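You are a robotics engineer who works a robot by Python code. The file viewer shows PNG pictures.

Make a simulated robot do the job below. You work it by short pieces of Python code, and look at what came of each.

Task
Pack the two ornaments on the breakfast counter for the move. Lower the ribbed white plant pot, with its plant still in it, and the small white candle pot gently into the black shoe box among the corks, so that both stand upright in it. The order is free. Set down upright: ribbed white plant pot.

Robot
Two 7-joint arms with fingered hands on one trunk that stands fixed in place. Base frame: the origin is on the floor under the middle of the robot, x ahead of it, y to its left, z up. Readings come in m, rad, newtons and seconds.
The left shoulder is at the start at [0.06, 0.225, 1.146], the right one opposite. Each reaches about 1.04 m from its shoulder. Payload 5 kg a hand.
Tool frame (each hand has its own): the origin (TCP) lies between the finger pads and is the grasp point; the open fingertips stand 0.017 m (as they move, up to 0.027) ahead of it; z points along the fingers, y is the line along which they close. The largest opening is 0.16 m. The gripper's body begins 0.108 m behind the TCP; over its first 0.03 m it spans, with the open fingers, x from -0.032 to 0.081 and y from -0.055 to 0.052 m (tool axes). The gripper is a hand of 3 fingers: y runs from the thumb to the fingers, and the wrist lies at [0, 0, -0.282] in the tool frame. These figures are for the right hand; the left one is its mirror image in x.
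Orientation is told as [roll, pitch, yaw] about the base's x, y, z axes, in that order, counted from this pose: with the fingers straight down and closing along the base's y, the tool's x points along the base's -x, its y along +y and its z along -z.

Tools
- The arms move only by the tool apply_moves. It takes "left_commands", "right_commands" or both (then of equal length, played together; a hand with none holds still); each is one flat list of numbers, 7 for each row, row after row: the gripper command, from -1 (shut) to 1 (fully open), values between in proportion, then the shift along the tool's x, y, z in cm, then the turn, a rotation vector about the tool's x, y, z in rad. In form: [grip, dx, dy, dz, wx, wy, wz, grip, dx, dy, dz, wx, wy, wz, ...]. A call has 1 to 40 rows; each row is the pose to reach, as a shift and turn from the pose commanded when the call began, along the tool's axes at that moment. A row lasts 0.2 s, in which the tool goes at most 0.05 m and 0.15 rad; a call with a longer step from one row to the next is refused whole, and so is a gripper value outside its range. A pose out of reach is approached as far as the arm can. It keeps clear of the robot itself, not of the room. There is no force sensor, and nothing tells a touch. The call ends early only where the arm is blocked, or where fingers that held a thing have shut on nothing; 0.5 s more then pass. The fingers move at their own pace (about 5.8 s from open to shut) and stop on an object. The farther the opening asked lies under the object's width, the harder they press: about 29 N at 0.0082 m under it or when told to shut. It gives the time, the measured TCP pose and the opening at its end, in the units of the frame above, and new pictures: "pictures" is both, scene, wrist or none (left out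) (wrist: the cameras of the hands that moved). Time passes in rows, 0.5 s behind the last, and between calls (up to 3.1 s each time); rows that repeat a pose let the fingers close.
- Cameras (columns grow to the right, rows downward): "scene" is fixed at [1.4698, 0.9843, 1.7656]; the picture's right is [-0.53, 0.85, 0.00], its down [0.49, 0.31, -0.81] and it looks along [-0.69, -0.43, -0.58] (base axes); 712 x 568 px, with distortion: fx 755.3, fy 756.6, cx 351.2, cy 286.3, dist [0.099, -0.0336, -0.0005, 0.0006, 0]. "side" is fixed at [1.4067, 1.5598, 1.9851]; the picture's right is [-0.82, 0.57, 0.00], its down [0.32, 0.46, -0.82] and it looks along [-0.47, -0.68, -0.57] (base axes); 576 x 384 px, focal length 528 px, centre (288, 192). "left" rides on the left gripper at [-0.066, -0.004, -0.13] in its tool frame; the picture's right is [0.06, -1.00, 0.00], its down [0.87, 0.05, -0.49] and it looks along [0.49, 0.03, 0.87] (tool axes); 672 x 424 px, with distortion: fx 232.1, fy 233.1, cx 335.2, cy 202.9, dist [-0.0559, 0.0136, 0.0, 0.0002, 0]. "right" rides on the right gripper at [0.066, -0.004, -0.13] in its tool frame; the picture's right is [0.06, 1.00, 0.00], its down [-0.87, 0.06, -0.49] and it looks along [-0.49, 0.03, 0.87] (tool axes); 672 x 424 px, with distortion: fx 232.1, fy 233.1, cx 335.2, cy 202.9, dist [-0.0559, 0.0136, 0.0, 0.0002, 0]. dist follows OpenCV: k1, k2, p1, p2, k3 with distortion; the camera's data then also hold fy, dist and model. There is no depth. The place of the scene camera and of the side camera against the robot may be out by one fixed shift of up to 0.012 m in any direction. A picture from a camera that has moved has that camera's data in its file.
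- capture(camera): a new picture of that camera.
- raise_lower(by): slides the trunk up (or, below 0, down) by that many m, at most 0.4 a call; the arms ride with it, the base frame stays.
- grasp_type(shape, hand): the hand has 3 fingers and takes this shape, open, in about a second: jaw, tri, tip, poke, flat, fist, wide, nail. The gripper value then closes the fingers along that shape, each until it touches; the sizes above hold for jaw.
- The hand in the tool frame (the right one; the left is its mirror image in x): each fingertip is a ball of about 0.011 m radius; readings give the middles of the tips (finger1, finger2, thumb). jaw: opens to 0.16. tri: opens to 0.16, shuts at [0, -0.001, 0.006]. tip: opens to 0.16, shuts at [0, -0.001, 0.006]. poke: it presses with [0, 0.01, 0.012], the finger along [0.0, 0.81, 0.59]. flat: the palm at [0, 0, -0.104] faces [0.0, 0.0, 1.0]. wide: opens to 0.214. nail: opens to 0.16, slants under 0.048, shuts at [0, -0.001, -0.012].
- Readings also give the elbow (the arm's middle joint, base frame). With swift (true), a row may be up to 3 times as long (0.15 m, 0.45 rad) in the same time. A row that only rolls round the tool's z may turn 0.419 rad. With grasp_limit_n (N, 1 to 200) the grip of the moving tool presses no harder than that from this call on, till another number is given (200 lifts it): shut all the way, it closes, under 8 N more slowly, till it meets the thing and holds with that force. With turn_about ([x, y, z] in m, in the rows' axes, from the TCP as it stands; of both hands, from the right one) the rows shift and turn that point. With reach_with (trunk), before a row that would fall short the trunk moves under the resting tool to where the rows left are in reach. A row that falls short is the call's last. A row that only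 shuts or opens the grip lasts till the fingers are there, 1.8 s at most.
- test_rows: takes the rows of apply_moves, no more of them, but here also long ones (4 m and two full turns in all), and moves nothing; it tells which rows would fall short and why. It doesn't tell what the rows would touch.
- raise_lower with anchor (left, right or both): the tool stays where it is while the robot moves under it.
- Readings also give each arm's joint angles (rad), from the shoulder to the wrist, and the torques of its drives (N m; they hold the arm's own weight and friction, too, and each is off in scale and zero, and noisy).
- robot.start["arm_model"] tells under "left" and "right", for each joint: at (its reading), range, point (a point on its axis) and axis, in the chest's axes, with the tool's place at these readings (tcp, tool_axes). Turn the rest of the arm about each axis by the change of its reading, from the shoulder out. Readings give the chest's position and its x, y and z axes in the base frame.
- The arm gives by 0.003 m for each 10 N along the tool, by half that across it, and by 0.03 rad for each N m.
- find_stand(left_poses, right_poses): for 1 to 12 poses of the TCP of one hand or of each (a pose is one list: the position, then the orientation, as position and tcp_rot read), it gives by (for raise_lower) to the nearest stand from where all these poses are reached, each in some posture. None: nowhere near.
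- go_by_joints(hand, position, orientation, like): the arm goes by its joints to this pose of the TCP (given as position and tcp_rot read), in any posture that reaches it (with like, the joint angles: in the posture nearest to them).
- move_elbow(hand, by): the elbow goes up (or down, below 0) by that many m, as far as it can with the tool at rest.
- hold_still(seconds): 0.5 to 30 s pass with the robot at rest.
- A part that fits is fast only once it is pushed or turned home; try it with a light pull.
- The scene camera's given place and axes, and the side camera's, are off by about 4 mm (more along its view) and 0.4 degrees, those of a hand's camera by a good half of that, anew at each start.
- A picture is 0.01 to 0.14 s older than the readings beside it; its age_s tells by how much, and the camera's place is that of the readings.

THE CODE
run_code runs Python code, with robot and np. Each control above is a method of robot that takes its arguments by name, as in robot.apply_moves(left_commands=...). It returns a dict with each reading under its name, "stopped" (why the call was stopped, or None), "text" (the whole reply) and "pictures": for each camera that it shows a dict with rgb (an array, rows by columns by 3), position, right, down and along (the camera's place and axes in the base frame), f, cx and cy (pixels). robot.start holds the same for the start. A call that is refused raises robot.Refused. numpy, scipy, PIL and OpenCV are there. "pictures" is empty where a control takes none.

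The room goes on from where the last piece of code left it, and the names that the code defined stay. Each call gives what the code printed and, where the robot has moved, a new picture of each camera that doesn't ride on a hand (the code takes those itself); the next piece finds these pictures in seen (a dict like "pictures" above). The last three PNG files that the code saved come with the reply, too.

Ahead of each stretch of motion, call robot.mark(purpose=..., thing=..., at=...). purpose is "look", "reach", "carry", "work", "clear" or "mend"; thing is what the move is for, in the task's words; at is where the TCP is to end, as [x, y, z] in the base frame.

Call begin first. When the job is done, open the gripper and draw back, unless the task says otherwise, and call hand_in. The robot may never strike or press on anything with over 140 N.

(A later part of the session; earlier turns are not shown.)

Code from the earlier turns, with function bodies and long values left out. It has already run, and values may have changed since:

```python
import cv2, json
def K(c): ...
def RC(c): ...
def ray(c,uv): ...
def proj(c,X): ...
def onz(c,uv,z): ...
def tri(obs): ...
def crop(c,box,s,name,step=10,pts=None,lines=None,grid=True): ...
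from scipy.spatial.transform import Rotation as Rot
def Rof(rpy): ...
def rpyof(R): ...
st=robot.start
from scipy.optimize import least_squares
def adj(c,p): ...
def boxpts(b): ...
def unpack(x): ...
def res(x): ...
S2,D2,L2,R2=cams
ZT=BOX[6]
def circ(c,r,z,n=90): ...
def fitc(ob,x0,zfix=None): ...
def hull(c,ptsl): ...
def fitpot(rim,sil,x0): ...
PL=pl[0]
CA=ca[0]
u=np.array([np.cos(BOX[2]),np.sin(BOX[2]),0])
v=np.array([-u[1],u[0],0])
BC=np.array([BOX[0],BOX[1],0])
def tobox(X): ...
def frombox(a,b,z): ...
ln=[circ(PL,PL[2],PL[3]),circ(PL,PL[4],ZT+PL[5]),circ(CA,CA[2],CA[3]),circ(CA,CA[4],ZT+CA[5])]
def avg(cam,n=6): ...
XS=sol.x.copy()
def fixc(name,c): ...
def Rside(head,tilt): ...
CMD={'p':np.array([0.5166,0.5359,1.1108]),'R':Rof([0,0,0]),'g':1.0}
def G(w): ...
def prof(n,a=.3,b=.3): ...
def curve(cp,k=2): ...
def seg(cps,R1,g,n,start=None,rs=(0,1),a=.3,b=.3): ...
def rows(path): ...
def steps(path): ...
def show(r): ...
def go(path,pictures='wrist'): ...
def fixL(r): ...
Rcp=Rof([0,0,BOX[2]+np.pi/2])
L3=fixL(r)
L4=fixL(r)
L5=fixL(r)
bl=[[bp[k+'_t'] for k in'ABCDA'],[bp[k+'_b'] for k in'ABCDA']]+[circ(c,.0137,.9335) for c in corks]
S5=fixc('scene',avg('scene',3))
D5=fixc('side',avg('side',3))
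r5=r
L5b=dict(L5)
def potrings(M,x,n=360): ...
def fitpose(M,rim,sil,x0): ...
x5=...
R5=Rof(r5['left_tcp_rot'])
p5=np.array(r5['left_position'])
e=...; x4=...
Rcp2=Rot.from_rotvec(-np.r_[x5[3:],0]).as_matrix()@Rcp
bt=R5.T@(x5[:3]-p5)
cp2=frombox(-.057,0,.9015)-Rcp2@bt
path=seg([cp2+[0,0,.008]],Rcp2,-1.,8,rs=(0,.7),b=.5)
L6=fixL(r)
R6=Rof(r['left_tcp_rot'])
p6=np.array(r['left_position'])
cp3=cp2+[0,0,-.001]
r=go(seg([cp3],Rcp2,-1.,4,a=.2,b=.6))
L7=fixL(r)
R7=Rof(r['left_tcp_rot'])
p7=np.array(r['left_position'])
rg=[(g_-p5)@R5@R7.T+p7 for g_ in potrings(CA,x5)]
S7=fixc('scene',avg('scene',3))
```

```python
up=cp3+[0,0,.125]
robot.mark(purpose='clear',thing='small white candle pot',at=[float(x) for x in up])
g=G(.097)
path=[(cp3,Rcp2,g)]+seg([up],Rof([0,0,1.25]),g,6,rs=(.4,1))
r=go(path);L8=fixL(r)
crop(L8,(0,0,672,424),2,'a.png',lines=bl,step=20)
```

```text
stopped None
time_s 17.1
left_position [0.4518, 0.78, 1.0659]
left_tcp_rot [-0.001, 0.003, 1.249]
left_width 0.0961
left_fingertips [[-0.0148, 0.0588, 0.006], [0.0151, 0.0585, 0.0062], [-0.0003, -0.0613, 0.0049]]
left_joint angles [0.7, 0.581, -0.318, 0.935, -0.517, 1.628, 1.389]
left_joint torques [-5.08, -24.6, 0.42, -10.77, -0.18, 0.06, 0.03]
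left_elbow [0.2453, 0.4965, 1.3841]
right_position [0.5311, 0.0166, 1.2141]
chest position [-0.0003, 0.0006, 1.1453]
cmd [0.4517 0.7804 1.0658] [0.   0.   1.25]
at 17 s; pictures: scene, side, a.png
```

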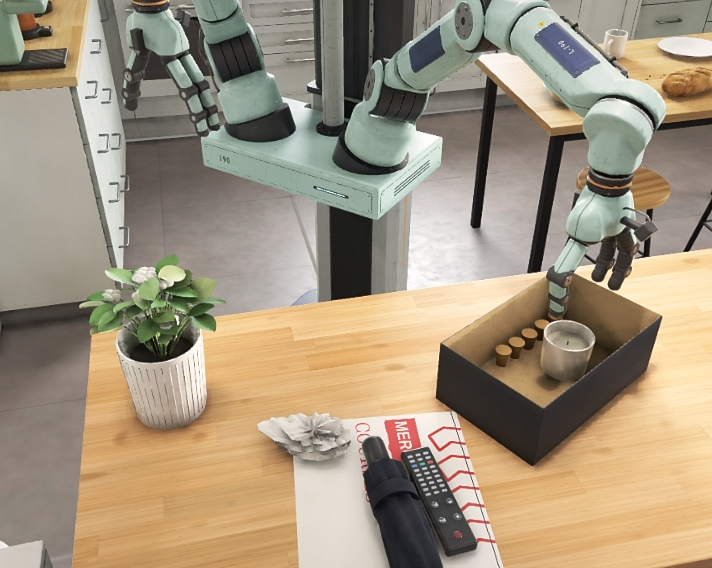

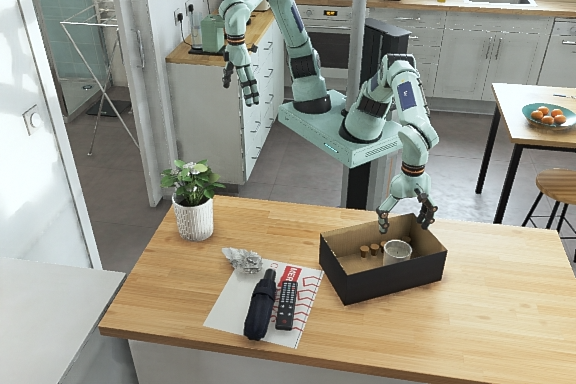

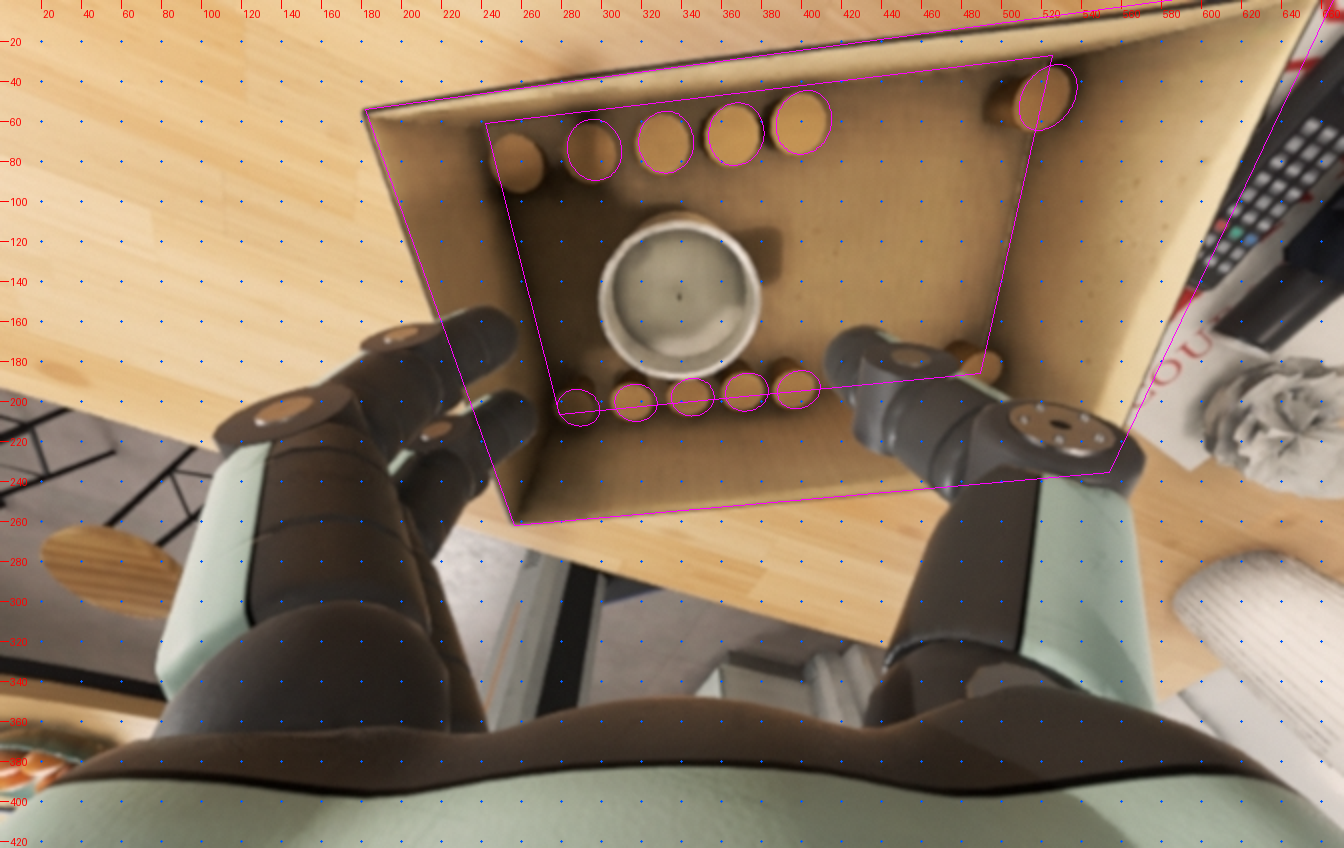

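```python
cb=fitc([(L8,[(298.5,149),(380.3,148),(339,109),(339,189),(310,121),(368,120),(310.5,177.5),(368.5,177)])],[.45,.78,.04,.972],.972)[0];print('candle in box',tobox(np.r_[cb[:2],0]),cb)
def handpts(w):
    # spheres (x,y,z,r) in the left tool frame
    o=[];ty=w/2+.011
    for x,sg,rr in[(-.015,1,.0115),(.015,1,.0115),(0,-1,.013)]:
        dip=np.interp(w,[.066,.108,.16],[.055,.071,.0865]);pip=np.interp(w,[.066,.108,.14,.16],[.069,.073,.074,.071])
        J=np.array([[x,sg*.035,-.11,rr+.002],[x,sg*pip,-.057,rr+.003],[x,sg*dip,-.018,rr+.0005],[x,sg*ty,.006,.0115]])
        for a,b in zip(J,J[1:]): o+=list(np.linspace(a,b,8))
    for x in(-.025,.025):
        for y in np.linspace(-.047,.047,20):
            for z in np.linspace(-.114,-.16,6): o.append([x,y,z,.01])
    for z in np.linspace(-.17,-.24,6): o.append([0,0,z,.036])
    o.append([0,0,-.282,.065]);o.append([-.072,-.005,-.143,.018])
    return np.array(o)
def world(hp,p,R): return hp[:,:3]@R.T+p
def boxclear(X,rr):
    q=np.c_[(X-BC)@u+.002,(X-BC)@v];dd=np.abs(q)-[.152,.093]
    sd=np.linalg.norm(np.maximum(dd,0),axis=1)+np.minimum(dd.max(1),0)
    return np.hypot(np.maximum(np.abs(sd)-.0015,0),np.maximum(X[:,2]-1.015,0))-rr
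hp=handpts(.136)
for tilt in[17,20,23,26]:
  for dep in[.022,.027]:
    row=[]
    for rel in[40,50,60,70,90]:
        R=Rside(rel-15.7,tilt);p=frombox(.066,.008,.904+.141-dep)-R@[0,0,.006]
        row.append(boxclear(world(hp,p,R),hp[:,3]).min())
    print(tilt,dep,np.round(row,4))
HD,TL=45,21
Rp=Rside(HD,TL);pg=np.r_[PL[:2],1.016]-Rp@[0,0,.006];pre=pg-Rp[:,2]*.17;print(pre)
path=seg([[.47,.70,1.13],[.55,.38,1.12],pre-Rp[:,2]*.09+[-.02,.02,0],pre],Rp,1.,22,rs=(0.02,.85),a=.25,b=.25)
print(steps(path).max(0));h16=handpts(.16)
print('plant',np.round([(np.linalg.norm(world(h16,p,R)[:,:2]-PL[:2],axis=1)-h16[:,3]).min() for p,R,g in path],3))
print('box',min(boxclear(world(h16,p,R),h16[:,3]).min() for p,R,g in path))
RR0=Rof([0,0,0]);dR=np.array([-.06,-.30,0.02])
rrows=[]
for q in list(prof(13))+[1]*9: rrows+=[1.]+list(RR0.T@dR*q*100)+[0,0,0]
rrows=[float(x) for x in rrows]
Rq=Rside(45,TL);pq=frombox(.066,.008,1.021)-Rq@[0,0,.006]
ext=[(pg,Rp,1),(pg+[0,0,.15],Rp,1),(pq+[0,0,.15],Rq,1),(pq,Rq,1),(pq-Rq[:,2]*.16,Rq,1)]
t=robot.test_rows(left_commands=rows(path+ext),right_commands=rrows+rrows[-7:]*5);print(t['text'])
t=robot.test_rows(left_commands=rows(path+ext));print(t['text'])
```

```text
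candle in box [-0.056   0.0008  0.    ] [0.4521 0.7756 0.0404 0.972 ]
17 0.022 [ 0.0092  0.0092  0.0047 -0.     -0.0028]
17 0.027 [ 0.0042  0.0042  0.0029 -0.0027 -0.0069]
20 0.022 [ 0.0123  0.0119  0.0047 -0.     -0.0028]
20 0.027 [ 0.0079  0.0092  0.0029 -0.0027 -0.0069]
23 0.022 [ 0.0144  0.0119  0.0047 -0.     -0.0028]
23 0.027 [ 0.0102  0.0107  0.0029 -0.0027 -0.0069]
26 0.022 [ 0.0157  0.0119  0.0047 -0.     -0.0028]
26 0.027 [ 0.0123  0.0107  0.0029 -0.0027 -0.0069]
[0.7489 0.1574 1.0791]
[0.0423 0.1069]
plant [0.563 0.55  0.527 0.496 0.459 0.421 0.384 0.348 0.314 0.282 0.253 0.229 0.21  0.197 0.191 0.193 0.198 0.201 0.196 0.185 0.172 0.167]
box 0.037218514632126984
every row is in reach
left fingertips at the last pose, as now bent (base frame): [[0.428, 0.689, 1.093], [0.421, 0.681, 1.065], [0.509, 0.599, 1.079]]
right fingertips at the last pose, as now bent (base frame): [[0.457, -0.195, 1.228], [0.487, -0.195, 1.228], [0.472, -0.377, 1.23]]
left hand would fall short: row 18, 19, 20, 21, 22, 23, 24, 25, 26, 27 (row 18: the arm would meet the other arm; short by 0.013 m and 0.0 rad; another posture of the arm reaches the last pose; with reach_with the robot looks for a place from which the rows are in reach)
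left fingertips at the last pose, as now bent (base frame): [[0.428, 0.689, 1.093], [0.421, 0.681, 1.065], [0.509, 0.599, 1.079]]
at 17 s; pictures: scene, side
```

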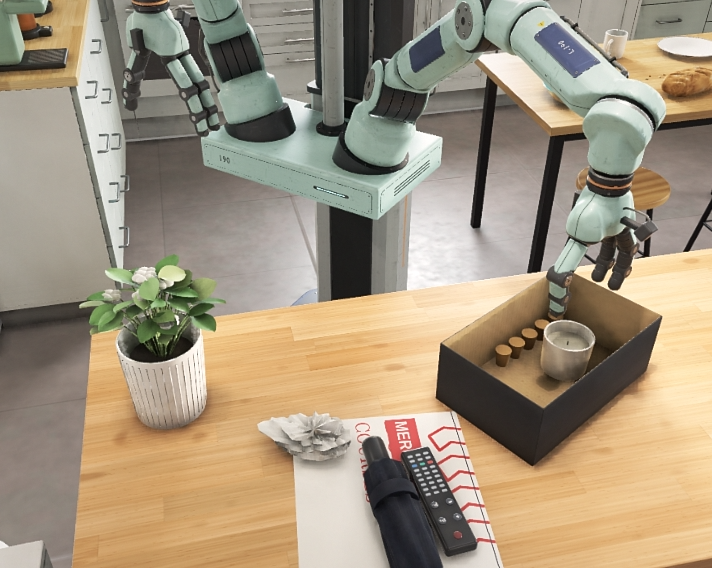

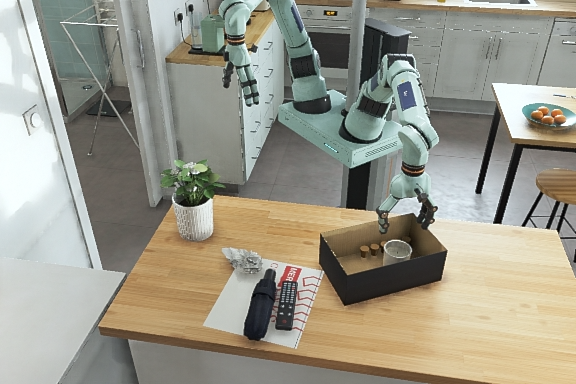

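```python
print('other counter corner',tri([(S2,(78,79)),(D2,(236,66))]))
AM=st['arm_model']['left'];CH=np.array([-.0004,.0004,1.1455])
def fk(q):
    R=np.eye(3);t=np.zeros(3);P_=[];A_=[]
    for i in range(7):
        a=np.array(AM['axis'][i]);a=a/np.linalg.norm(a);p=np.array(AM['point'][i])
        P_.append(R@p+t+CH);A_.append(R@a)
        Ri=Rot.from_rotvec(a*(q[i]-AM['at'][i])).as_matrix();t=t+R@(p-Ri@p);R=R@Ri
    return R@np.array(AM['tcp'])+t+CH,R@np.array(AM['tool_axes']).T,np.array(P_),np.array(A_)
def ik(q,p,R):
    q=np.array(q,float)
    for _ in range(60):
        x,Rm,P_,A_=fk(q);e=np.r_[p-x,Rot.from_matrix(R@Rm.T).as_rotvec()]
        if np.linalg.norm(e)<1e-4:break
        J=np.vstack([np.cross(A_,x-P_).T,A_.T]);dq=J.T@np.linalg.solve(J@J.T+1e-5*np.eye(6),e);q+=dq*min(1,.05/np.abs(dq).max())
    return q
q=r['left_joint angles']
for i,(p,R,g) in enumerate(path):
    q=ik(q,p,R)
    if i%4==1:print(i,q.round(2),fk(q)[2][3])
q=ik(q,pg,Rp);print('grasp',q.round(2));qg=q
for hd in[45,32]:
    Rq=Rside(hd,TL);pq=frombox(.066,.008,1.021)-Rq@[0,0,.006]
    cpth=seg([pg+[0,0,.13],(pg+pq)/2+[0,0,.17],pq+[0,0,.16],pq],Rq,1,12,start=(pg,Rp))+seg([pq-Rq[:,2]*.16],Rq,1,3,start=(pq,Rq));q=qg
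    for i,(p,R,g) in enumerate(cpth):
        q=ik(q,p,R)
        if i%3==2:print(hd,i,q.round(2),fk(q)[2][3])
    t=robot.test_rows(left_commands=rows(path+[(pg,Rp,1)]+cpth),right_commands=rrows+rrows[-7:]*16);print(t['text'])
```

```text
other counter corner (array([ 0.1082, -0.7512,  0.9811]), [array([0.8, 1.9]), array([-0.2, -1. ])])
1 [ 0.65  0.53 -0.32  1.01 -0.53  1.6   1.44] [0.2384 0.4805 1.4017]
5 [ 0.3   0.18 -0.29  1.61 -0.7   1.13  1.99] [0.1581 0.3982 1.4966]
9 [-0.03  0.05 -0.12  2.13 -1.45  0.94  3.01] [0.1183 0.3645 1.5197]
13 [-0.34  0.35  0.01  2.25 -2.05  1.39  3.55] [0.2226 0.2957 1.5079]
17 [-0.55  0.74 -0.01  1.93 -2.18  1.65  3.5 ] [0.3164 0.1703 1.4521]
21 [-0.48  0.89 -0.03  1.67 -2.19  1.57  3.44] [0.3594 0.1549 1.4065]
grasp [-0.23  1.05 -0.05  1.38 -2.25  1.32  3.44]
45 2 [-0.23  0.78 -0.04  1.52 -2.19  1.28  3.3 ] [0.3608 0.2485 1.413 ]
45 5 [ 0.02  0.35 -0.11  1.93 -2.36  1.    3.49] [0.2319 0.3569 1.4859]
45 8 [ 0.44  0.2  -0.21  2.02 -2.93  0.65  4.04] [0.1636 0.4115 1.4881]
45 11 [ 0.63  0.44 -0.19  2.03 -3.34  0.92  4.27] [0.2223 0.464  1.4272]
45 14 [ 0.56  0.11 -0.2   2.49 -3.33  1.08  4.14] [0.1244 0.4076 1.4996]
every row is in reach
left fingertips at the last pose, as now bent (base frame): [[0.428, 0.689, 1.093], [0.421, 0.681, 1.065], [0.509, 0.599, 1.079]]
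right fingertips at the last pose, as now bent (base frame): [[0.457, -0.195, 1.228], [0.487, -0.195, 1.228], [0.472, -0.377, 1.23]]
32 2 [-0.22  0.75 -0.04  1.56 -2.21  1.24  3.33] [0.3558 0.2558 1.4179]
32 5 [ 0.08  0.3  -0.09  1.97 -2.46  0.87  3.58] [0.2137 0.3677 1.4902]
32 8 [ 0.64  0.18 -0.1   2.01 -3.44  0.54  4.43] [0.1449 0.4231 1.4867]
32 11 [ 0.83  0.43 -0.1   1.99 -3.8   0.85  4.51] [0.1922 0.487  1.4224]
32 14 [ 0.91  0.08 -0.14  2.42 -3.97  0.97  4.5 ] [0.0991 0.4176 1.4981]
every row is in reach
left fingertips at the last pose, as now bent (base frame): [[0.419, 0.722, 1.093], [0.41, 0.717, 1.065], [0.477, 0.617, 1.079]]
right fingertips at the last pose, as now bent (base frame): [[0.457, -0.195, 1.228], [0.487, -0.195, 1.228], [0.472, -0.377, 1.23]]
at 17 s; pictures: scene, side
```

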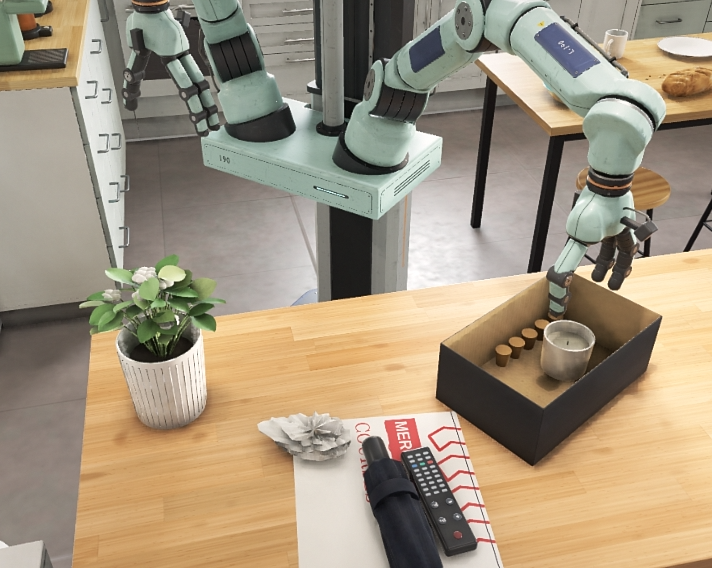

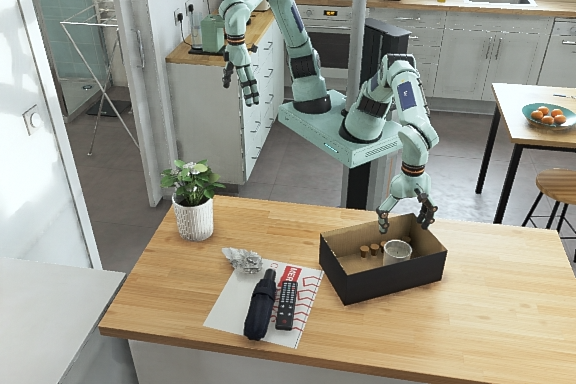

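```python
qpre=ik([-.48,.89,0,1.67,.3,-1.5,1.0],pre,Rp);print('pre',qpre.round(2),fk(qpre)[2][3])
qg=ik(qpre,pg,Rp);print('grasp',qg.round(2));q=qg
for i,(p,R,g) in enumerate(cpth):
    q=ik(q,p,R)
    if i%2==0:print(i,q.round(2),fk(q)[2][3])
q0=np.array(r['left_joint angles'])
def sweep(qa,qb):
    for s_ in np.linspace(0,1,13):
        p,R,P_,_=fk(qa+(qb-qa)*s_);X=world(h16,p,R)
        print(round(s_,2),p,'zdir',R[:,2].round(2),'plant',(np.linalg.norm(X[:,:2]-PL[:2],axis=1)-h16[:,3]).min().round(3),'box',boxclear(X,h16[:,3]).min().round(3),'low',(X[:,2]-h16[:,3]).min().round(3))
sweep(q0,qpre)
```

```text
pre [-0.23  0.92  0.33  1.67  1.84 -1.86  1.3 ] [0.3902 0.2119 1.3766]
grasp [-0.    1.07  0.33  1.38  1.51 -1.58  1.03]
0 [-0.    1.04  0.34  1.39  1.52 -1.57  1.01] [0.4252 0.27   1.3104]
2 [ 0.06  0.79  0.39  1.56  1.54 -1.5   0.88] [0.3704 0.3177 1.3857]
4 [ 0.33  0.45  0.41  1.87  1.35 -1.21  0.82] [0.2618 0.3927 1.4519]
6 [ 0.65  0.21  0.35  2.02  0.93 -0.77  0.86] [0.163  0.4146 1.4865]
8 [ 1.06  0.19  0.36  2.01  0.1  -0.53  1.38] [0.1262 0.4428 1.4788]
10 [ 1.21  0.41  0.38  2.   -0.12 -0.74  1.54] [0.1419 0.5115 1.4177]
12 [ 1.27  0.35  0.39  2.13 -0.15 -0.83  1.59] [0.1246 0.5003 1.4335]
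14 [ 1.42  0.09  0.39  2.42 -0.29 -0.94  1.81] [0.0849 0.4254 1.495 ]
0.0 [0.4515 0.7807 1.0666] zdir [ 0.  0. -1.] plant 0.568 box 0.034 low 1.049
0.08 [0.5635 0.7443 1.045 ] zdir [ 0.21  0.03 -0.98] plant 0.469 box 0.028 low 1.011
0.17 [0.6711 0.6912 1.0391] zdir [ 0.41  0.03 -0.91] plant 0.371 box 0.03 low 0.99
0.25 [0.7652 0.6281 1.047 ] zdir [ 0.59  0.02 -0.8 ] plant 0.284 box 0.04 low 0.986
0.33 [0.84   0.562  1.0632] zdir [ 0.74  0.02 -0.68] plant 0.213 box 0.125 low 0.994
0.42 [0.8931 0.4983 1.0808] zdir [ 0.83  0.05 -0.56] plant 0.155 box 0.187 low 1.006
0.5 [0.9242 0.4396 1.0937] zdir [ 0.88  0.11 -0.46] plant 0.097 box 0.243 low 1.016
0.58 [0.9343 0.3859 1.0983] zdir [ 0.89  0.2  -0.4 ] plant 0.033 box 0.293 low 1.02
0.67 [0.9248 0.3359 1.0946] zdir [ 0.87  0.3  -0.38] plant -0.011 box 0.325 low 1.018
0.75 [0.8977 0.2883 1.0857] zdir [ 0.83  0.4  -0.39] plant 0.039 box 0.341 low 1.015
0.83 [0.856  0.2428 1.0768] zdir [ 0.77  0.5  -0.4 ] plant 0.057 box 0.351 low 1.016
0.92 [0.8044 0.1993 1.0734] zdir [ 0.71  0.59 -0.39] plant 0.106 box 0.368 low 1.027
1.0 [0.7489 0.1574 1.0791] zdir [ 0.66  0.66 -0.36] plant 0.167 box 0.4 low 1.051
at 17 s; pictures: none, as the robot has not moved
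```

```python
h16=handpts(.1)
for M,hd,tl in[([.55,.50,1.15],55,25),([.56,.46,1.13],50,25)]:
    RM=Rside(hd,tl);qM=ik([.2,0,-.1,2.4,.3,-.9,1.2],np.array(M),RM);print(M,qM.round(2),fk(qM)[2][3]);sweep(q0,qM)
h16=handpts(.16)
```

```text
[0.55, 0.5, 1.15] [ 0.05  0.14 -0.01  2.33  1.51 -1.28  1.12] [0.155  0.3643 1.5122]
0.0 [0.4515 0.7807 1.0666] zdir [ 0.  0. -1.] plant 0.579 box 0.045 low 1.049
0.08 [0.5152 0.7555 1.0604] zdir [ 0.16  0.02 -0.99] plant 0.52 box 0.062 low 1.033
0.17 [0.5771 0.7242 1.0629] zdir [ 0.33  0.04 -0.94] plant 0.462 box 0.047 low 1.027
0.25 [0.6323 0.6898 1.0732] zdir [ 0.48  0.05 -0.88] plant 0.407 box 0.052 low 1.03
0.33 [0.677  0.6555 1.089 ] zdir [ 0.6   0.08 -0.79] plant 0.357 box 0.026 low 1.041
0.42 [0.7087 0.6236 1.1068] zdir [ 0.7   0.12 -0.71] plant 0.315 box 0.052 low 1.055
0.5 [0.726  0.5958 1.1233] zdir [ 0.76  0.18 -0.62] plant 0.282 box 0.077 low 1.07
0.58 [0.7284 0.5724 1.1358] zdir [ 0.78  0.26 -0.56] plant 0.257 box 0.091 low 1.082
0.67 [0.7163 0.5529 1.1431] zdir [ 0.78  0.36 -0.52] plant 0.242 box 0.099 low 1.091
0.75 [0.6905 0.5364 1.1458] zdir [ 0.74  0.46 -0.49] plant 0.238 box 0.101 low 1.097
0.83 [0.6525 0.5223 1.1459] zdir [ 0.68  0.56 -0.47] plant 0.247 box 0.111 low 1.102
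0.92 [0.6046 0.5102 1.1462] zdir [ 0.6   0.65 -0.45] plant 0.269 box 0.133 low 1.109
1.0 [0.55 0.5  1.15] zdir [ 0.52  0.74 -0.42] plant 0.303 box 0.16 low 1.122
[0.56, 0.46, 1.13] [ 0.02  0.19  0.01  2.38  1.46 -1.3   1.2 ] [0.1728 0.3591 1.509 ]
0.0 [0.4515 0.7807 1.0666] zdir [ 0.  0. -1.] plant 0.579 box 0.045 low 1.049
0.08 [0.516  0.7529 1.0567] zdir [ 0.16  0.02 -0.99] plant 0.518 box 0.062 low 1.03
0.17 [0.5787 0.7182 1.0551] zdir [ 0.32  0.03 -0.95] plant 0.456 box 0.039 low 1.02
0.25 [0.6346 0.6795 1.0612] zdir [ 0.46  0.04 -0.89] plant 0.396 box 0.042 low 1.019
0.33 [0.68   0.6401 1.0729] zdir [ 0.59  0.06 -0.81] plant 0.342 box 0.01 low 1.025
0.42 [0.7123 0.6029 1.0868] zdir [ 0.68  0.1  -0.73] plant 0.295 box 0.04 low 1.036
0.5 [0.7301 0.5696 1.1001] zdir [ 0.74  0.15 -0.65] plant 0.257 box 0.065 low 1.047
0.58 [0.7331 0.541  1.1101] zdir [ 0.78  0.22 -0.59] plant 0.229 box 0.086 low 1.057
0.67 [0.7215 0.517  1.1162] zdir [ 0.78  0.31 -0.55] plant 0.211 box 0.102 low 1.064
0.75 [0.6964 0.4973 1.1188] zdir [ 0.75  0.41 -0.52] plant 0.207 box 0.11 low 1.07
0.83 [0.6593 0.4814 1.1201] zdir [ 0.71  0.51 -0.49] plant 0.217 box 0.121 low 1.076
0.92 [0.6127 0.4691 1.1229] zdir [ 0.65  0.6  -0.47] plant 0.242 box 0.144 low 1.086
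1.0 [0.56 0.46 1.13] zdir [ 0.58  0.69 -0.42] plant 0.28 box 0.172 low 1.102
at 17 s; pictures: none, as the robot has not moved
```

```python
import itertools
out=[]
qpre=ik([-.45,.89,-.05,1.67,1.5,-1.6,1.2],pre,Rp);print(qpre,fk(qpre)[2][3])
for mx,my,mz,hd,tl in itertools.product([.54,.58,.62],[.18,.26,.34],[1.10,1.13],[-10,10,30],[45,55,65]):
    RM=Rside(hd,tl);M=np.array([mx,my,mz]);q=q0;mn=9
    for p,R,g in seg([[.47,.70,1.13],M],RM,1,6): q=ik(q,p,R);mn=min(mn,q[5])
    if mn<.4: continue
    Ps=[];cl=9;Rs=[]
    for s_ in np.linspace(0,1,13):
        p,R,_,_=fk(q+(qpre-q)*s_);Ps.append(p);Rs.append(R);cl=min(cl,(np.linalg.norm(world(h16,p,R)[:,:2]-PL[:2],axis=1)-h16[:,3]).min())
    ln_=np.linalg.norm(np.diff(Ps,axis=0),axis=1).sum()+np.linalg.norm(M-CMD['p'])
    rot=sum(Rot.from_matrix(a.T@b).magnitude() for a,b in zip(Rs,Rs[1:]))+Rot.from_matrix(CMD['R'].T@RM).magnitude()
    out.append((ln_+.15*rot,ln_,rot,cl,M,hd,tl,q))
out.sort(key=lambda o:o[0])
for o in [o for o in out if o[3]>.16][:8]:print(np.round(o[:4],3),o[4:7],o[7].round(2))
best=[o for o in out if o[3]>.16][0];sweep(best[7],qpre)
```

```text
[-0.4563  0.8949  0.0063  1.6734  1.8776 -1.5968  1.2294] [0.3625 0.1608 1.4043]
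Traceback (most recent call last):
  File "code22", line 17, in <module>
    best=[o for o in out if o[3]>.16][0];sweep(best[7],qpre)
         ~~~~~~~~~~~~~~~~~~~~~~~~~~~~^^^
IndexError: list index out of range
at 17 s; pictures: none, as the robot has not moved
```

```python
for o in sorted(out,key=lambda o:-o[3])[:6]:print(np.round(o[:4],3),o[4:7],o[7].round(2))
def evalsweep(qa,qb):
    Ps=[];cl=9;Rs=[];bc=9
    for s_ in np.linspace(0,1,13):
        p,R,_,_=fk(qa+(qb-qa)*s_);Ps.append(p);Rs.append(R);X=world(h16,p,R);cl=min(cl,(np.linalg.norm(X[:,:2]-PL[:2],axis=1)-h16[:,3]).min());bc=min(bc,boxclear(X,h16[:,3]).min())
    return np.linalg.norm(np.diff(Ps,axis=0),axis=1).sum(),sum(Rot.from_matrix(a.T@b).magnitude() for a,b in zip(Rs,Rs[1:])),cl,bc
out=[]
for mx,my,mz,hd,tl in itertools.product([.52,.57,.62],[.10,.16,.22],[1.10],[-20,0,20,40],[45,55,65]):
    RM=Rside(hd,tl);M=np.array([mx,my,mz]);q=q0;mn=9
    for p,R,g in seg([[.47,.70,1.13],M],RM,1,6): q=ik(q,p,R);mn=min(mn,q[5])
    if mn<.3 or q[6]>2.8: continue
    a,b,cl,bc=evalsweep(q,qpre);a+=np.linalg.norm(M-CMD['p']);b+=Rot.from_matrix(CMD['R'].T@RM).magnitude()
    out.append((a+.15*b,a,b,cl,M,hd,tl,q))
out.sort(key=lambda o:o[0]);print()
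for o in [o for o in out if o[3]>.155][:8]:print(np.round(o[:4],3),o[4:7],o[7].round(2))
```

```text
[2.072 1.451 4.14  0.139] (array([0.54, 0.18, 1.1 ]), 30, 45) [-0.32  0.28  0.25  2.33 -1.81  1.2   3.37]
[2.068 1.449 4.127 0.139] (array([0.54, 0.18, 1.13]), 30, 45) [-0.3   0.23  0.3   2.29 -1.75  1.23  3.26]
[1.94  1.374 3.774 0.136] (array([0.54, 0.18, 1.1 ]), 30, 55) [-0.31  0.24  0.2   2.22 -1.52  1.09  3.12]
[1.946 1.379 3.781 0.136] (array([0.54, 0.18, 1.13]), 30, 55) [-0.3   0.2   0.24  2.17 -1.47  1.15  3.01]
[2.031 1.424 4.046 0.136] (array([0.58, 0.18, 1.1 ]), 30, 45) [-0.37  0.33  0.15  2.22 -1.8   1.14  3.33]
[2.03  1.424 4.038 0.136] (array([0.58, 0.18, 1.13]), 30, 45) [-0.35  0.29  0.19  2.18 -1.74  1.18  3.22]
at 17 s; pictures: none, as the robot has not moved
```

```python
h16=handpts(.1);out=[]
for mx,my,mz,hd,tl in itertools.product([.48,.52,.56],[.52,.58,.64],[1.15,1.18],[25,35,45],[21,30]):
    RM=Rside(hd,tl);M=np.array([mx,my,mz]);q=ik([.5,0,-.25,2.3,0,-.8,1.3],M,RM)
    if q[5]>-.45 or q[3]>2.45: continue
    a,b,cl,bc=evalsweep(q0,q);a+=np.linalg.norm(M-pre);b+=Rot.from_matrix(Rp.T@RM).magnitude()
    out.append((a+.15*b,a,b,cl,bc,M,hd,tl,q))
out.sort(key=lambda o:o[0])
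for o in [o for o in out if o[4]>.04][:10]:print(np.round(o[:5],3),o[5:8],o[8].round(2))
best=[o for o in out if o[4]>.04][0];sweep(q0,best[8]);h16=handpts(.16)
```

```text
[1.009 0.778 1.54  0.456 0.043] (array([0.48, 0.64, 1.18]), 35, 21) [ 0.49 -0.14 -0.26  2.36  0.03 -0.59  1.49]
[1.016 0.783 1.554 0.411 0.045] (array([0.48, 0.58, 1.15]), 35, 30) [ 0.49 -0.17 -0.1   2.43  0.49 -0.46  1.07]
[1.017 0.784 1.553 0.426 0.045] (array([0.52, 0.64, 1.18]), 35, 21) [ 0.47 -0.06 -0.21  2.29  0.17 -0.59  1.41]
[1.028 0.79  1.588 0.385 0.045] (array([0.52, 0.58, 1.15]), 35, 21) [ 0.41 -0.04 -0.15  2.44  0.4  -0.79  1.35]
[1.028 0.819 1.391 0.439 0.045] (array([0.48, 0.64, 1.15]), 45, 21) [ 0.45 -0.05 -0.19  2.41  0.52 -0.83  1.32]
[1.031 0.762 1.794 0.392 0.043] (array([0.52, 0.58, 1.18]), 25, 21) [ 0.44 -0.13 -0.23  2.38 -0.13 -0.57  1.58]
[1.032 0.792 1.599 0.376 0.045] (array([0.52, 0.58, 1.15]), 35, 30) [ 0.44 -0.09 -0.09  2.34  0.63 -0.49  0.98]
[1.032 0.796 1.572 0.397 0.045] (array([0.56, 0.64, 1.18]), 35, 21) [ 0.43  0.01 -0.18  2.21  0.29 -0.58  1.32]
[1.033 0.764 1.795 0.362 0.042] (array([0.56, 0.58, 1.15]), 25, 21) [ 0.44  0.02 -0.19  2.33 -0.02 -0.67  1.57]
[1.037 0.796 1.611 0.355 0.043] (array([0.56, 0.58, 1.15]), 35, 21) [ 0.37  0.04 -0.13  2.35  0.49 -0.79  1.29]
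0.0 [0.4515 0.7807 1.0666] zdir [ 0.  0. -1.] plant 0.579 box 0.045 low 1.049
0.08 [0.4546 0.7864 1.0658] zdir [ 0.05  0.07 -1.  ] plant 0.577 box 0.043 low 1.046
0.17 [0.4599 0.7889 1.0665] zdir [ 0.11  0.14 -0.98] plant 0.572 box 0.045 low 1.045
0.25 [0.4669 0.7881 1.069 ] zdir [ 0.17  0.2  -0.96] plant 0.564 box 0.05 low 1.045
0.33 [0.4747 0.7839 1.0734] zdir [ 0.25  0.26 -0.93] plant 0.554 box 0.057 low 1.048
0.42 [0.4825 0.7762 1.08  ] zdir [ 0.33  0.31 -0.89] plant 0.543 box 0.064 low 1.053
0.5 [0.4895 0.7653 1.0888] zdir [ 0.4   0.36 -0.84] plant 0.53 box 0.076 low 1.06
0.58 [0.495  0.7512 1.0998] zdir [ 0.48  0.4  -0.78] plant 0.516 box 0.088 low 1.07
0.67 [0.4984 0.7342 1.1129] zdir [ 0.55  0.44 -0.71] plant 0.502 box 0.092 low 1.083
0.75 [0.4989 0.7144 1.1277] zdir [ 0.61  0.47 -0.63] plant 0.489 box 0.102 low 1.098
0.83 [0.4962 0.692  1.1441] zdir [ 0.67  0.5  -0.55] plant 0.477 box 0.113 low 1.114
0.92 [0.49   0.6671 1.1617] zdir [ 0.72  0.52 -0.45] plant 0.466 box 0.122 low 1.133
1.0 [0.48 0.64 1.18] zdir [ 0.76  0.54 -0.36] plant 0.456 box 0.138 low 1.152
at 17 s; pictures: none, as the robot has not moved
```

```python
M=np.array([.515,.58,1.15]);RM=Rside(38,23);qM=ik([.41,-.04,-.15,2.42,.4,-.79,1.35],M,RM);print(qM,evalsweep(q0,qM))
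robot.mark(purpose='reach',thing='ribbed white plant pot',at=[float(x) for x in pg])
r=robot.go_by_joints(hand='left',position=[float(x) for x in M],orientation=[float(x) for x in rpyof(RM)],like=[float(x) for x in qM])
CMD.update(p=M,R=RM);show(r)
path=seg([[.56,.36,1.14],pre-Rp[:,2]*.08+[-.02,.02,0],pre],Rp,1.,17,rs=(0,.8),a=.25,b=.3)
print(steps(path).max(0),min((np.linalg.norm(world(h16,p,R)[:,:2]-PL[:2],axis=1)-h16[:,3]).min() for p,R,g in path))
rrows=[]
for q in list(prof(11))+[1]*6: rrows+=[1.]+list(RR0.T@dR*q*100)+[0,0,0]
rrows=[float(x) for x in rrows]
t=robot.test_rows(left_commands=rows(path+[(pg,Rp,1)]+cpth),right_commands=rrows+rrows[-7:]*16);print(t['text'])
```

```text
[ 0.3981 -0.0533 -0.1199  2.4326  0.5672 -0.773   1.2336] (np.float64(0.3178466103588062), 1.4129989556062137, np.float64(0.3554245853243834), np.float64(0.031009175990914076))
stopped None
time_s 22.6
left_position [0.5137, 0.58, 1.1511]
left_tcp_rot [0.003, -1.17, 0.657]
left_width 0.0962
left_fingertips [[-0.0148, 0.0588, 0.006], [0.0151, 0.0585, 0.0062], [-0.0003, -0.0613, 0.0049]]
left_joint angles [0.405, -0.056, -0.115, 2.435, 0.564, -0.775, 1.236]
left_joint torques [-3.54, -10.3, 3.07, -9.76, -0.56, -1.43, 0.0]
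left_elbow [0.0734, 0.3724, 1.5201]
right_position [0.5308, 0.0163, 1.2143]
chest position [-0.0005, 0.0003, 1.1458]
cmd [0.515 0.58  1.15 ] [ 0.     -1.1694  0.6632]
[0.0394 0.0145] 0.16680326942899013
every row is in reach
left fingertips at the last pose, as now bent (base frame): [[0.418, 0.723, 1.092], [0.409, 0.718, 1.064], [0.476, 0.618, 1.079]]
right fingertips at the last pose, as now bent (base frame): [[0.457, -0.195, 1.228], [0.487, -0.195, 1.228], [0.472, -0.377, 1.23]]
at 23 s; pictures: scene, side
```

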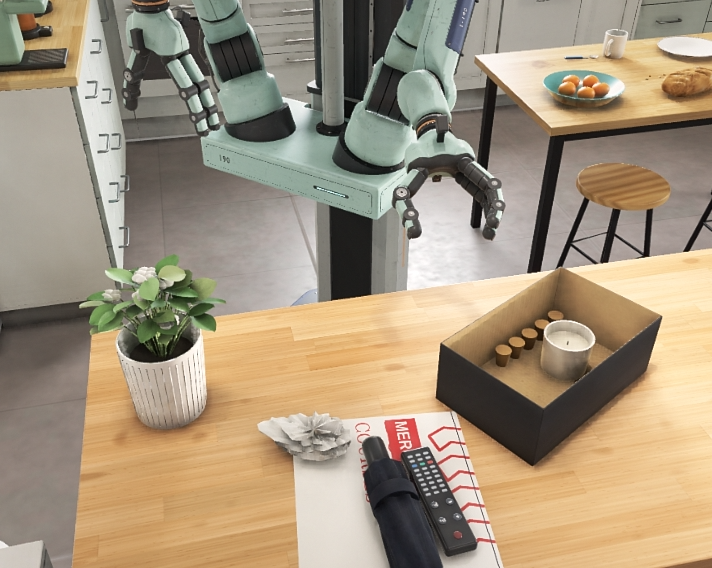

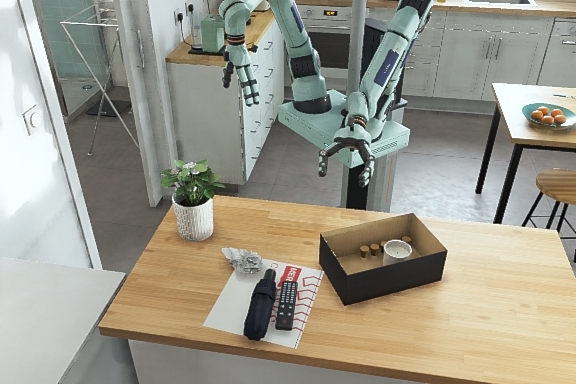

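```python
r['pictures']=robot.capture(camera='left')['pictures'];L9=fixL(r)
r=robot.apply_moves(left_commands=rows(path),right_commands=rrows,pictures='wrist')
CMD.update(p=path[-1][0],R=path[-1][1],g=1.);show(r);r10=r
L10=fixL(r);L10['rgb']=avg('left',3)['rgb']
crop(L10,(0,0,672,424),2,'a.png',lines=ln[:2],step=20)
crop(L9,(0,0,672,424),2,'b.png',lines=ln[:2],step=20)
```

```text
stopped None
time_s 26.4
left_position [0.7499, 0.1569, 1.0778]
left_tcp_rot [0.014, -1.203, 0.773]
left_width 0.1598
left_fingertips [[-0.0151, 0.0913, 0.0059], [0.015, 0.0906, 0.0066], [-0.0003, -0.0926, 0.005]]
left_joint angles [-0.284, 0.911, 0.253, 1.672, 1.85, -1.796, 1.276]
left_joint torques [-8.33, -22.97, 5.18, -8.39, -1.36, -1.32, -0.05]
left_elbow [0.3851, 0.2015, 1.3829]
right_position [0.4698, -0.2842, 1.2351]
chest position [-0.0003, 0.0001, 1.1453]
cmd [0.7489 0.1574 1.0791] [ 0.     -1.2043  0.7854]
at 26 s; pictures: scene, side, a.png, b.png
```

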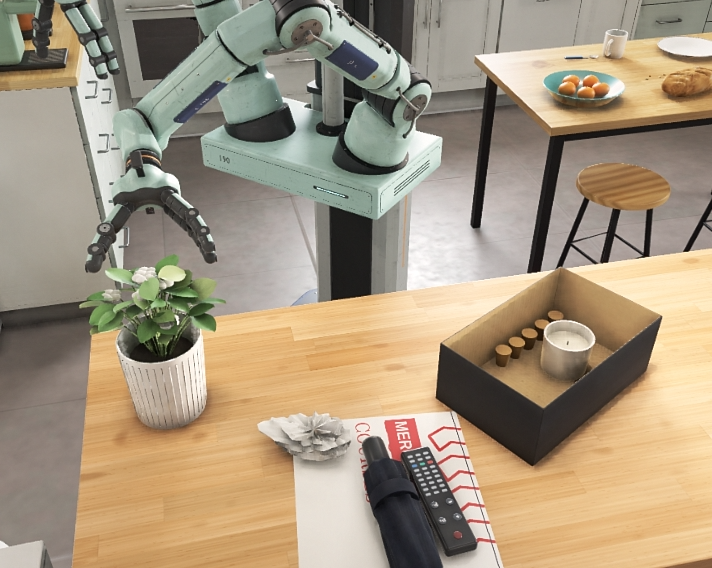

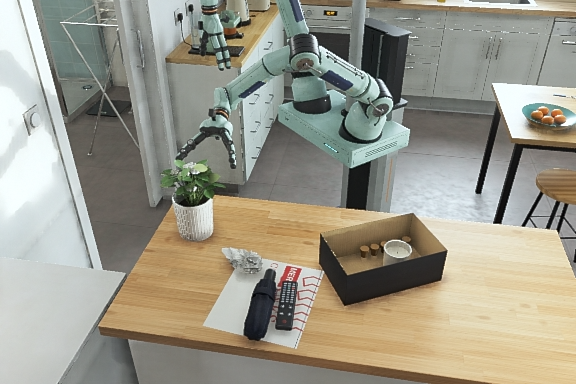

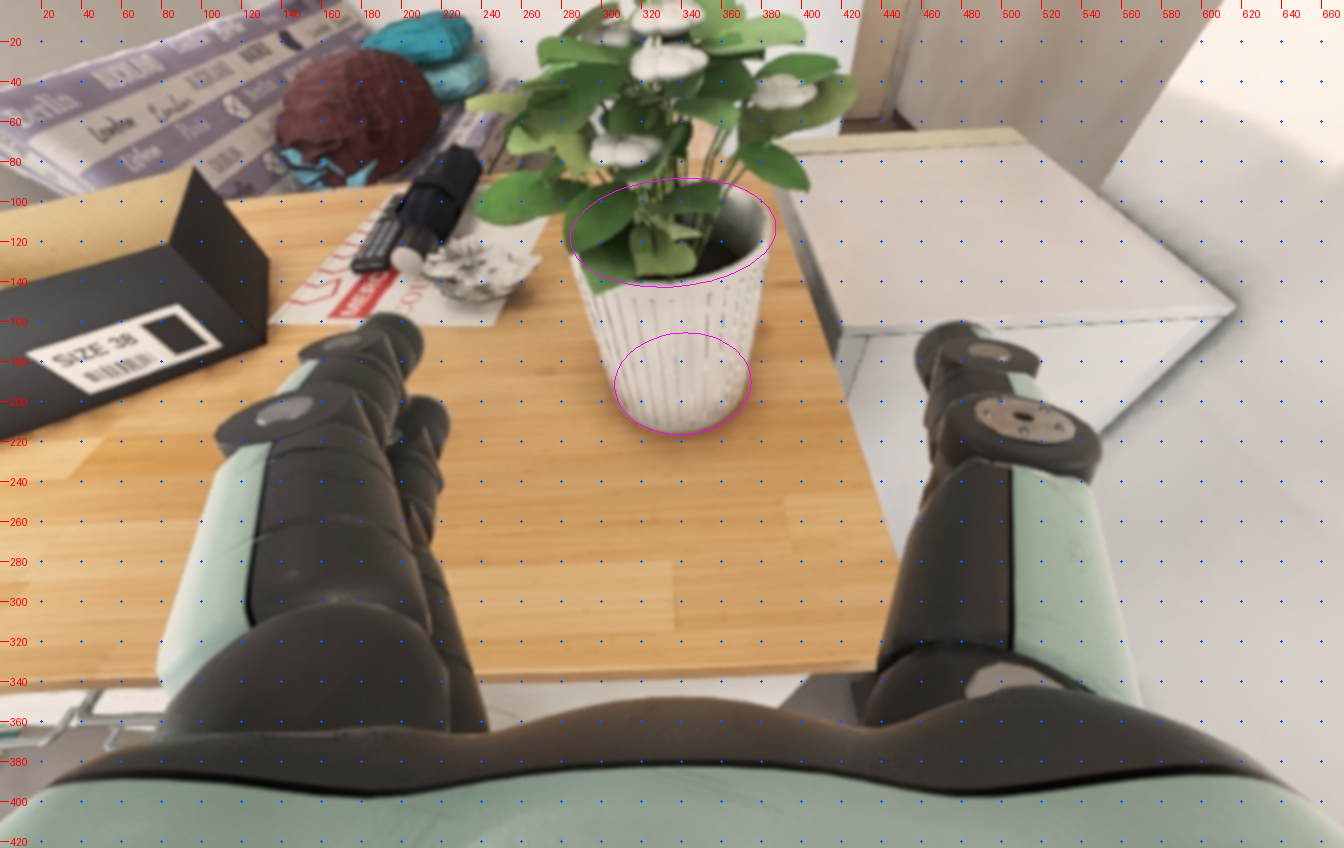

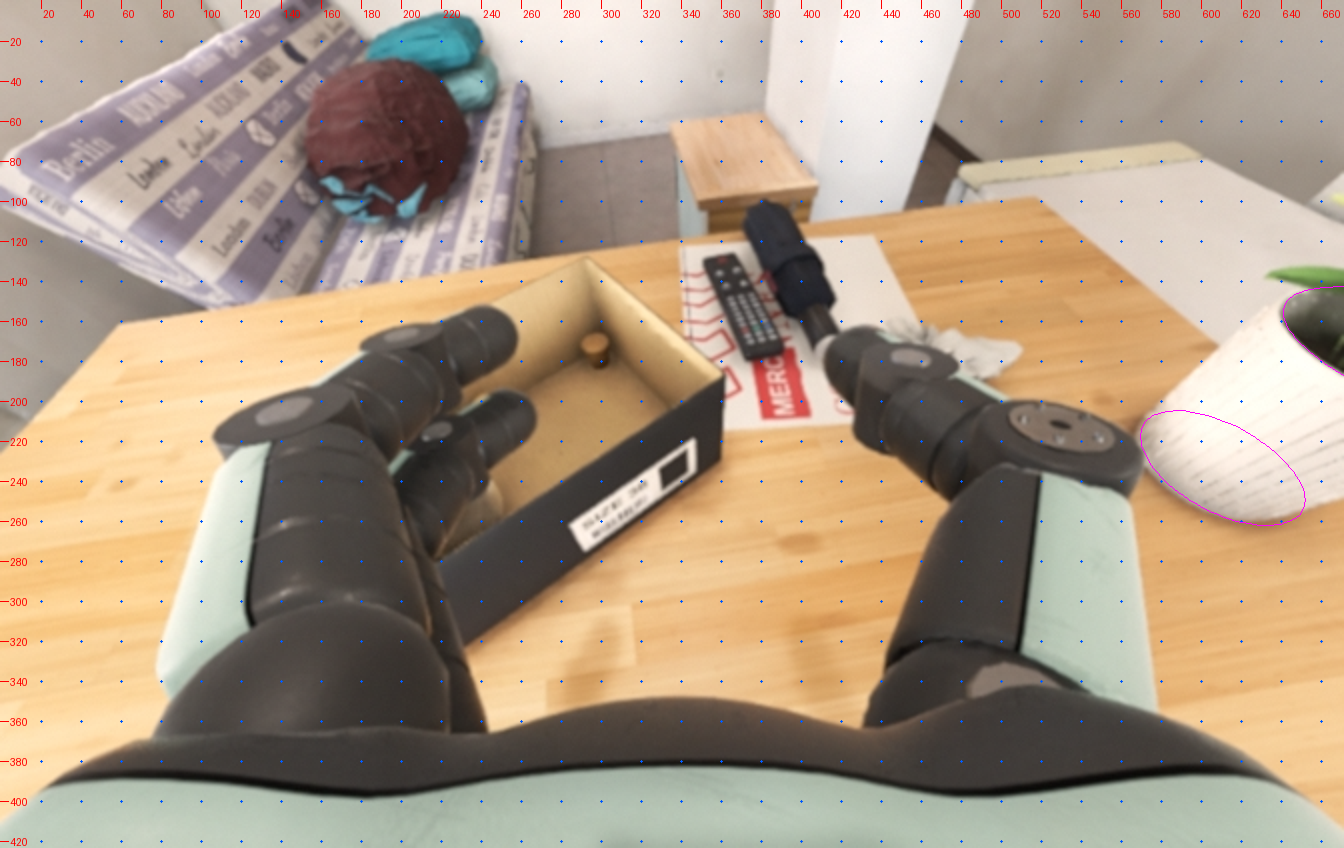

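```python
crop(L10,(225,0,440,225),5,'a.png')
Rn=avg('right',4);R11=adj(Rn,XS[18:24]);print(proj(R11,np.r_[PL[:2],1.06]))
crop(R11,(420,230,672,400),5,'b.png')
for a in [((508,46),'olive',(216,282),(220,176)),((508,46),'right',(225,301.5),(225.3,186.7))]:
    print(a[1],tri([(L3,a[0]),(S2,a[2]),(D2,a[3])]))
for n,o in {'n1':[(L10,(297,147)),(R2,(446,283.5))],'n1b':[(L10,(297,147)),(R2,(446,283.5)),(L3,(636,134))],'n2':[(L10,(333,138)),(R2,(429.5,298))],'n3':[(L10,(404,94)),(R2,(416,328)),(S2,(86,299.5))]}.items():
    X,e=tri(o);d=X[:2]-PL[:2];print(n,X,np.degrees(np.arctan2(d[1],d[0]))%360,np.hypot(*d),e)
```

```text
[[567.0466 325.31  ]]
olive (array([0.7766, 0.3285, 1.0995]), [array([159.7, -23.4]), array([5.6, 3.3]), array([3.4, 2.5])])
right (array([0.7745, 0.3319, 1.0688]), [array([9.2, 0.9]), array([1.3, 0.2]), array([-0.1,  0.3])])
n1 [0.7667 0.22   1.0717] 208.56441041858017 0.11199599445906767 [array([0. , 0.6]), array([0.1, 0.3])]
n1b [0.7844 0.2412 1.049 ] 201.85052118464833 0.08691768246278243 [array([4.4, 2.2]), array([ 3.3, -2.4]), array([20.2, -2.4])]
n2 [0.7734 0.1835 1.095 ] 224.49471331761123 0.12849680531972346 [array([ 0. , -2.2]), array([-0.4, -0.9])]
n3 [0.8883 0.1876 1.0825] 285.12198172992623 0.0890128674260329 [array([11.6, -4.3]), array([-3.2,  3.1]), array([13.6,  3.1])]
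at 26 s; pictures: a.png, b.png
```

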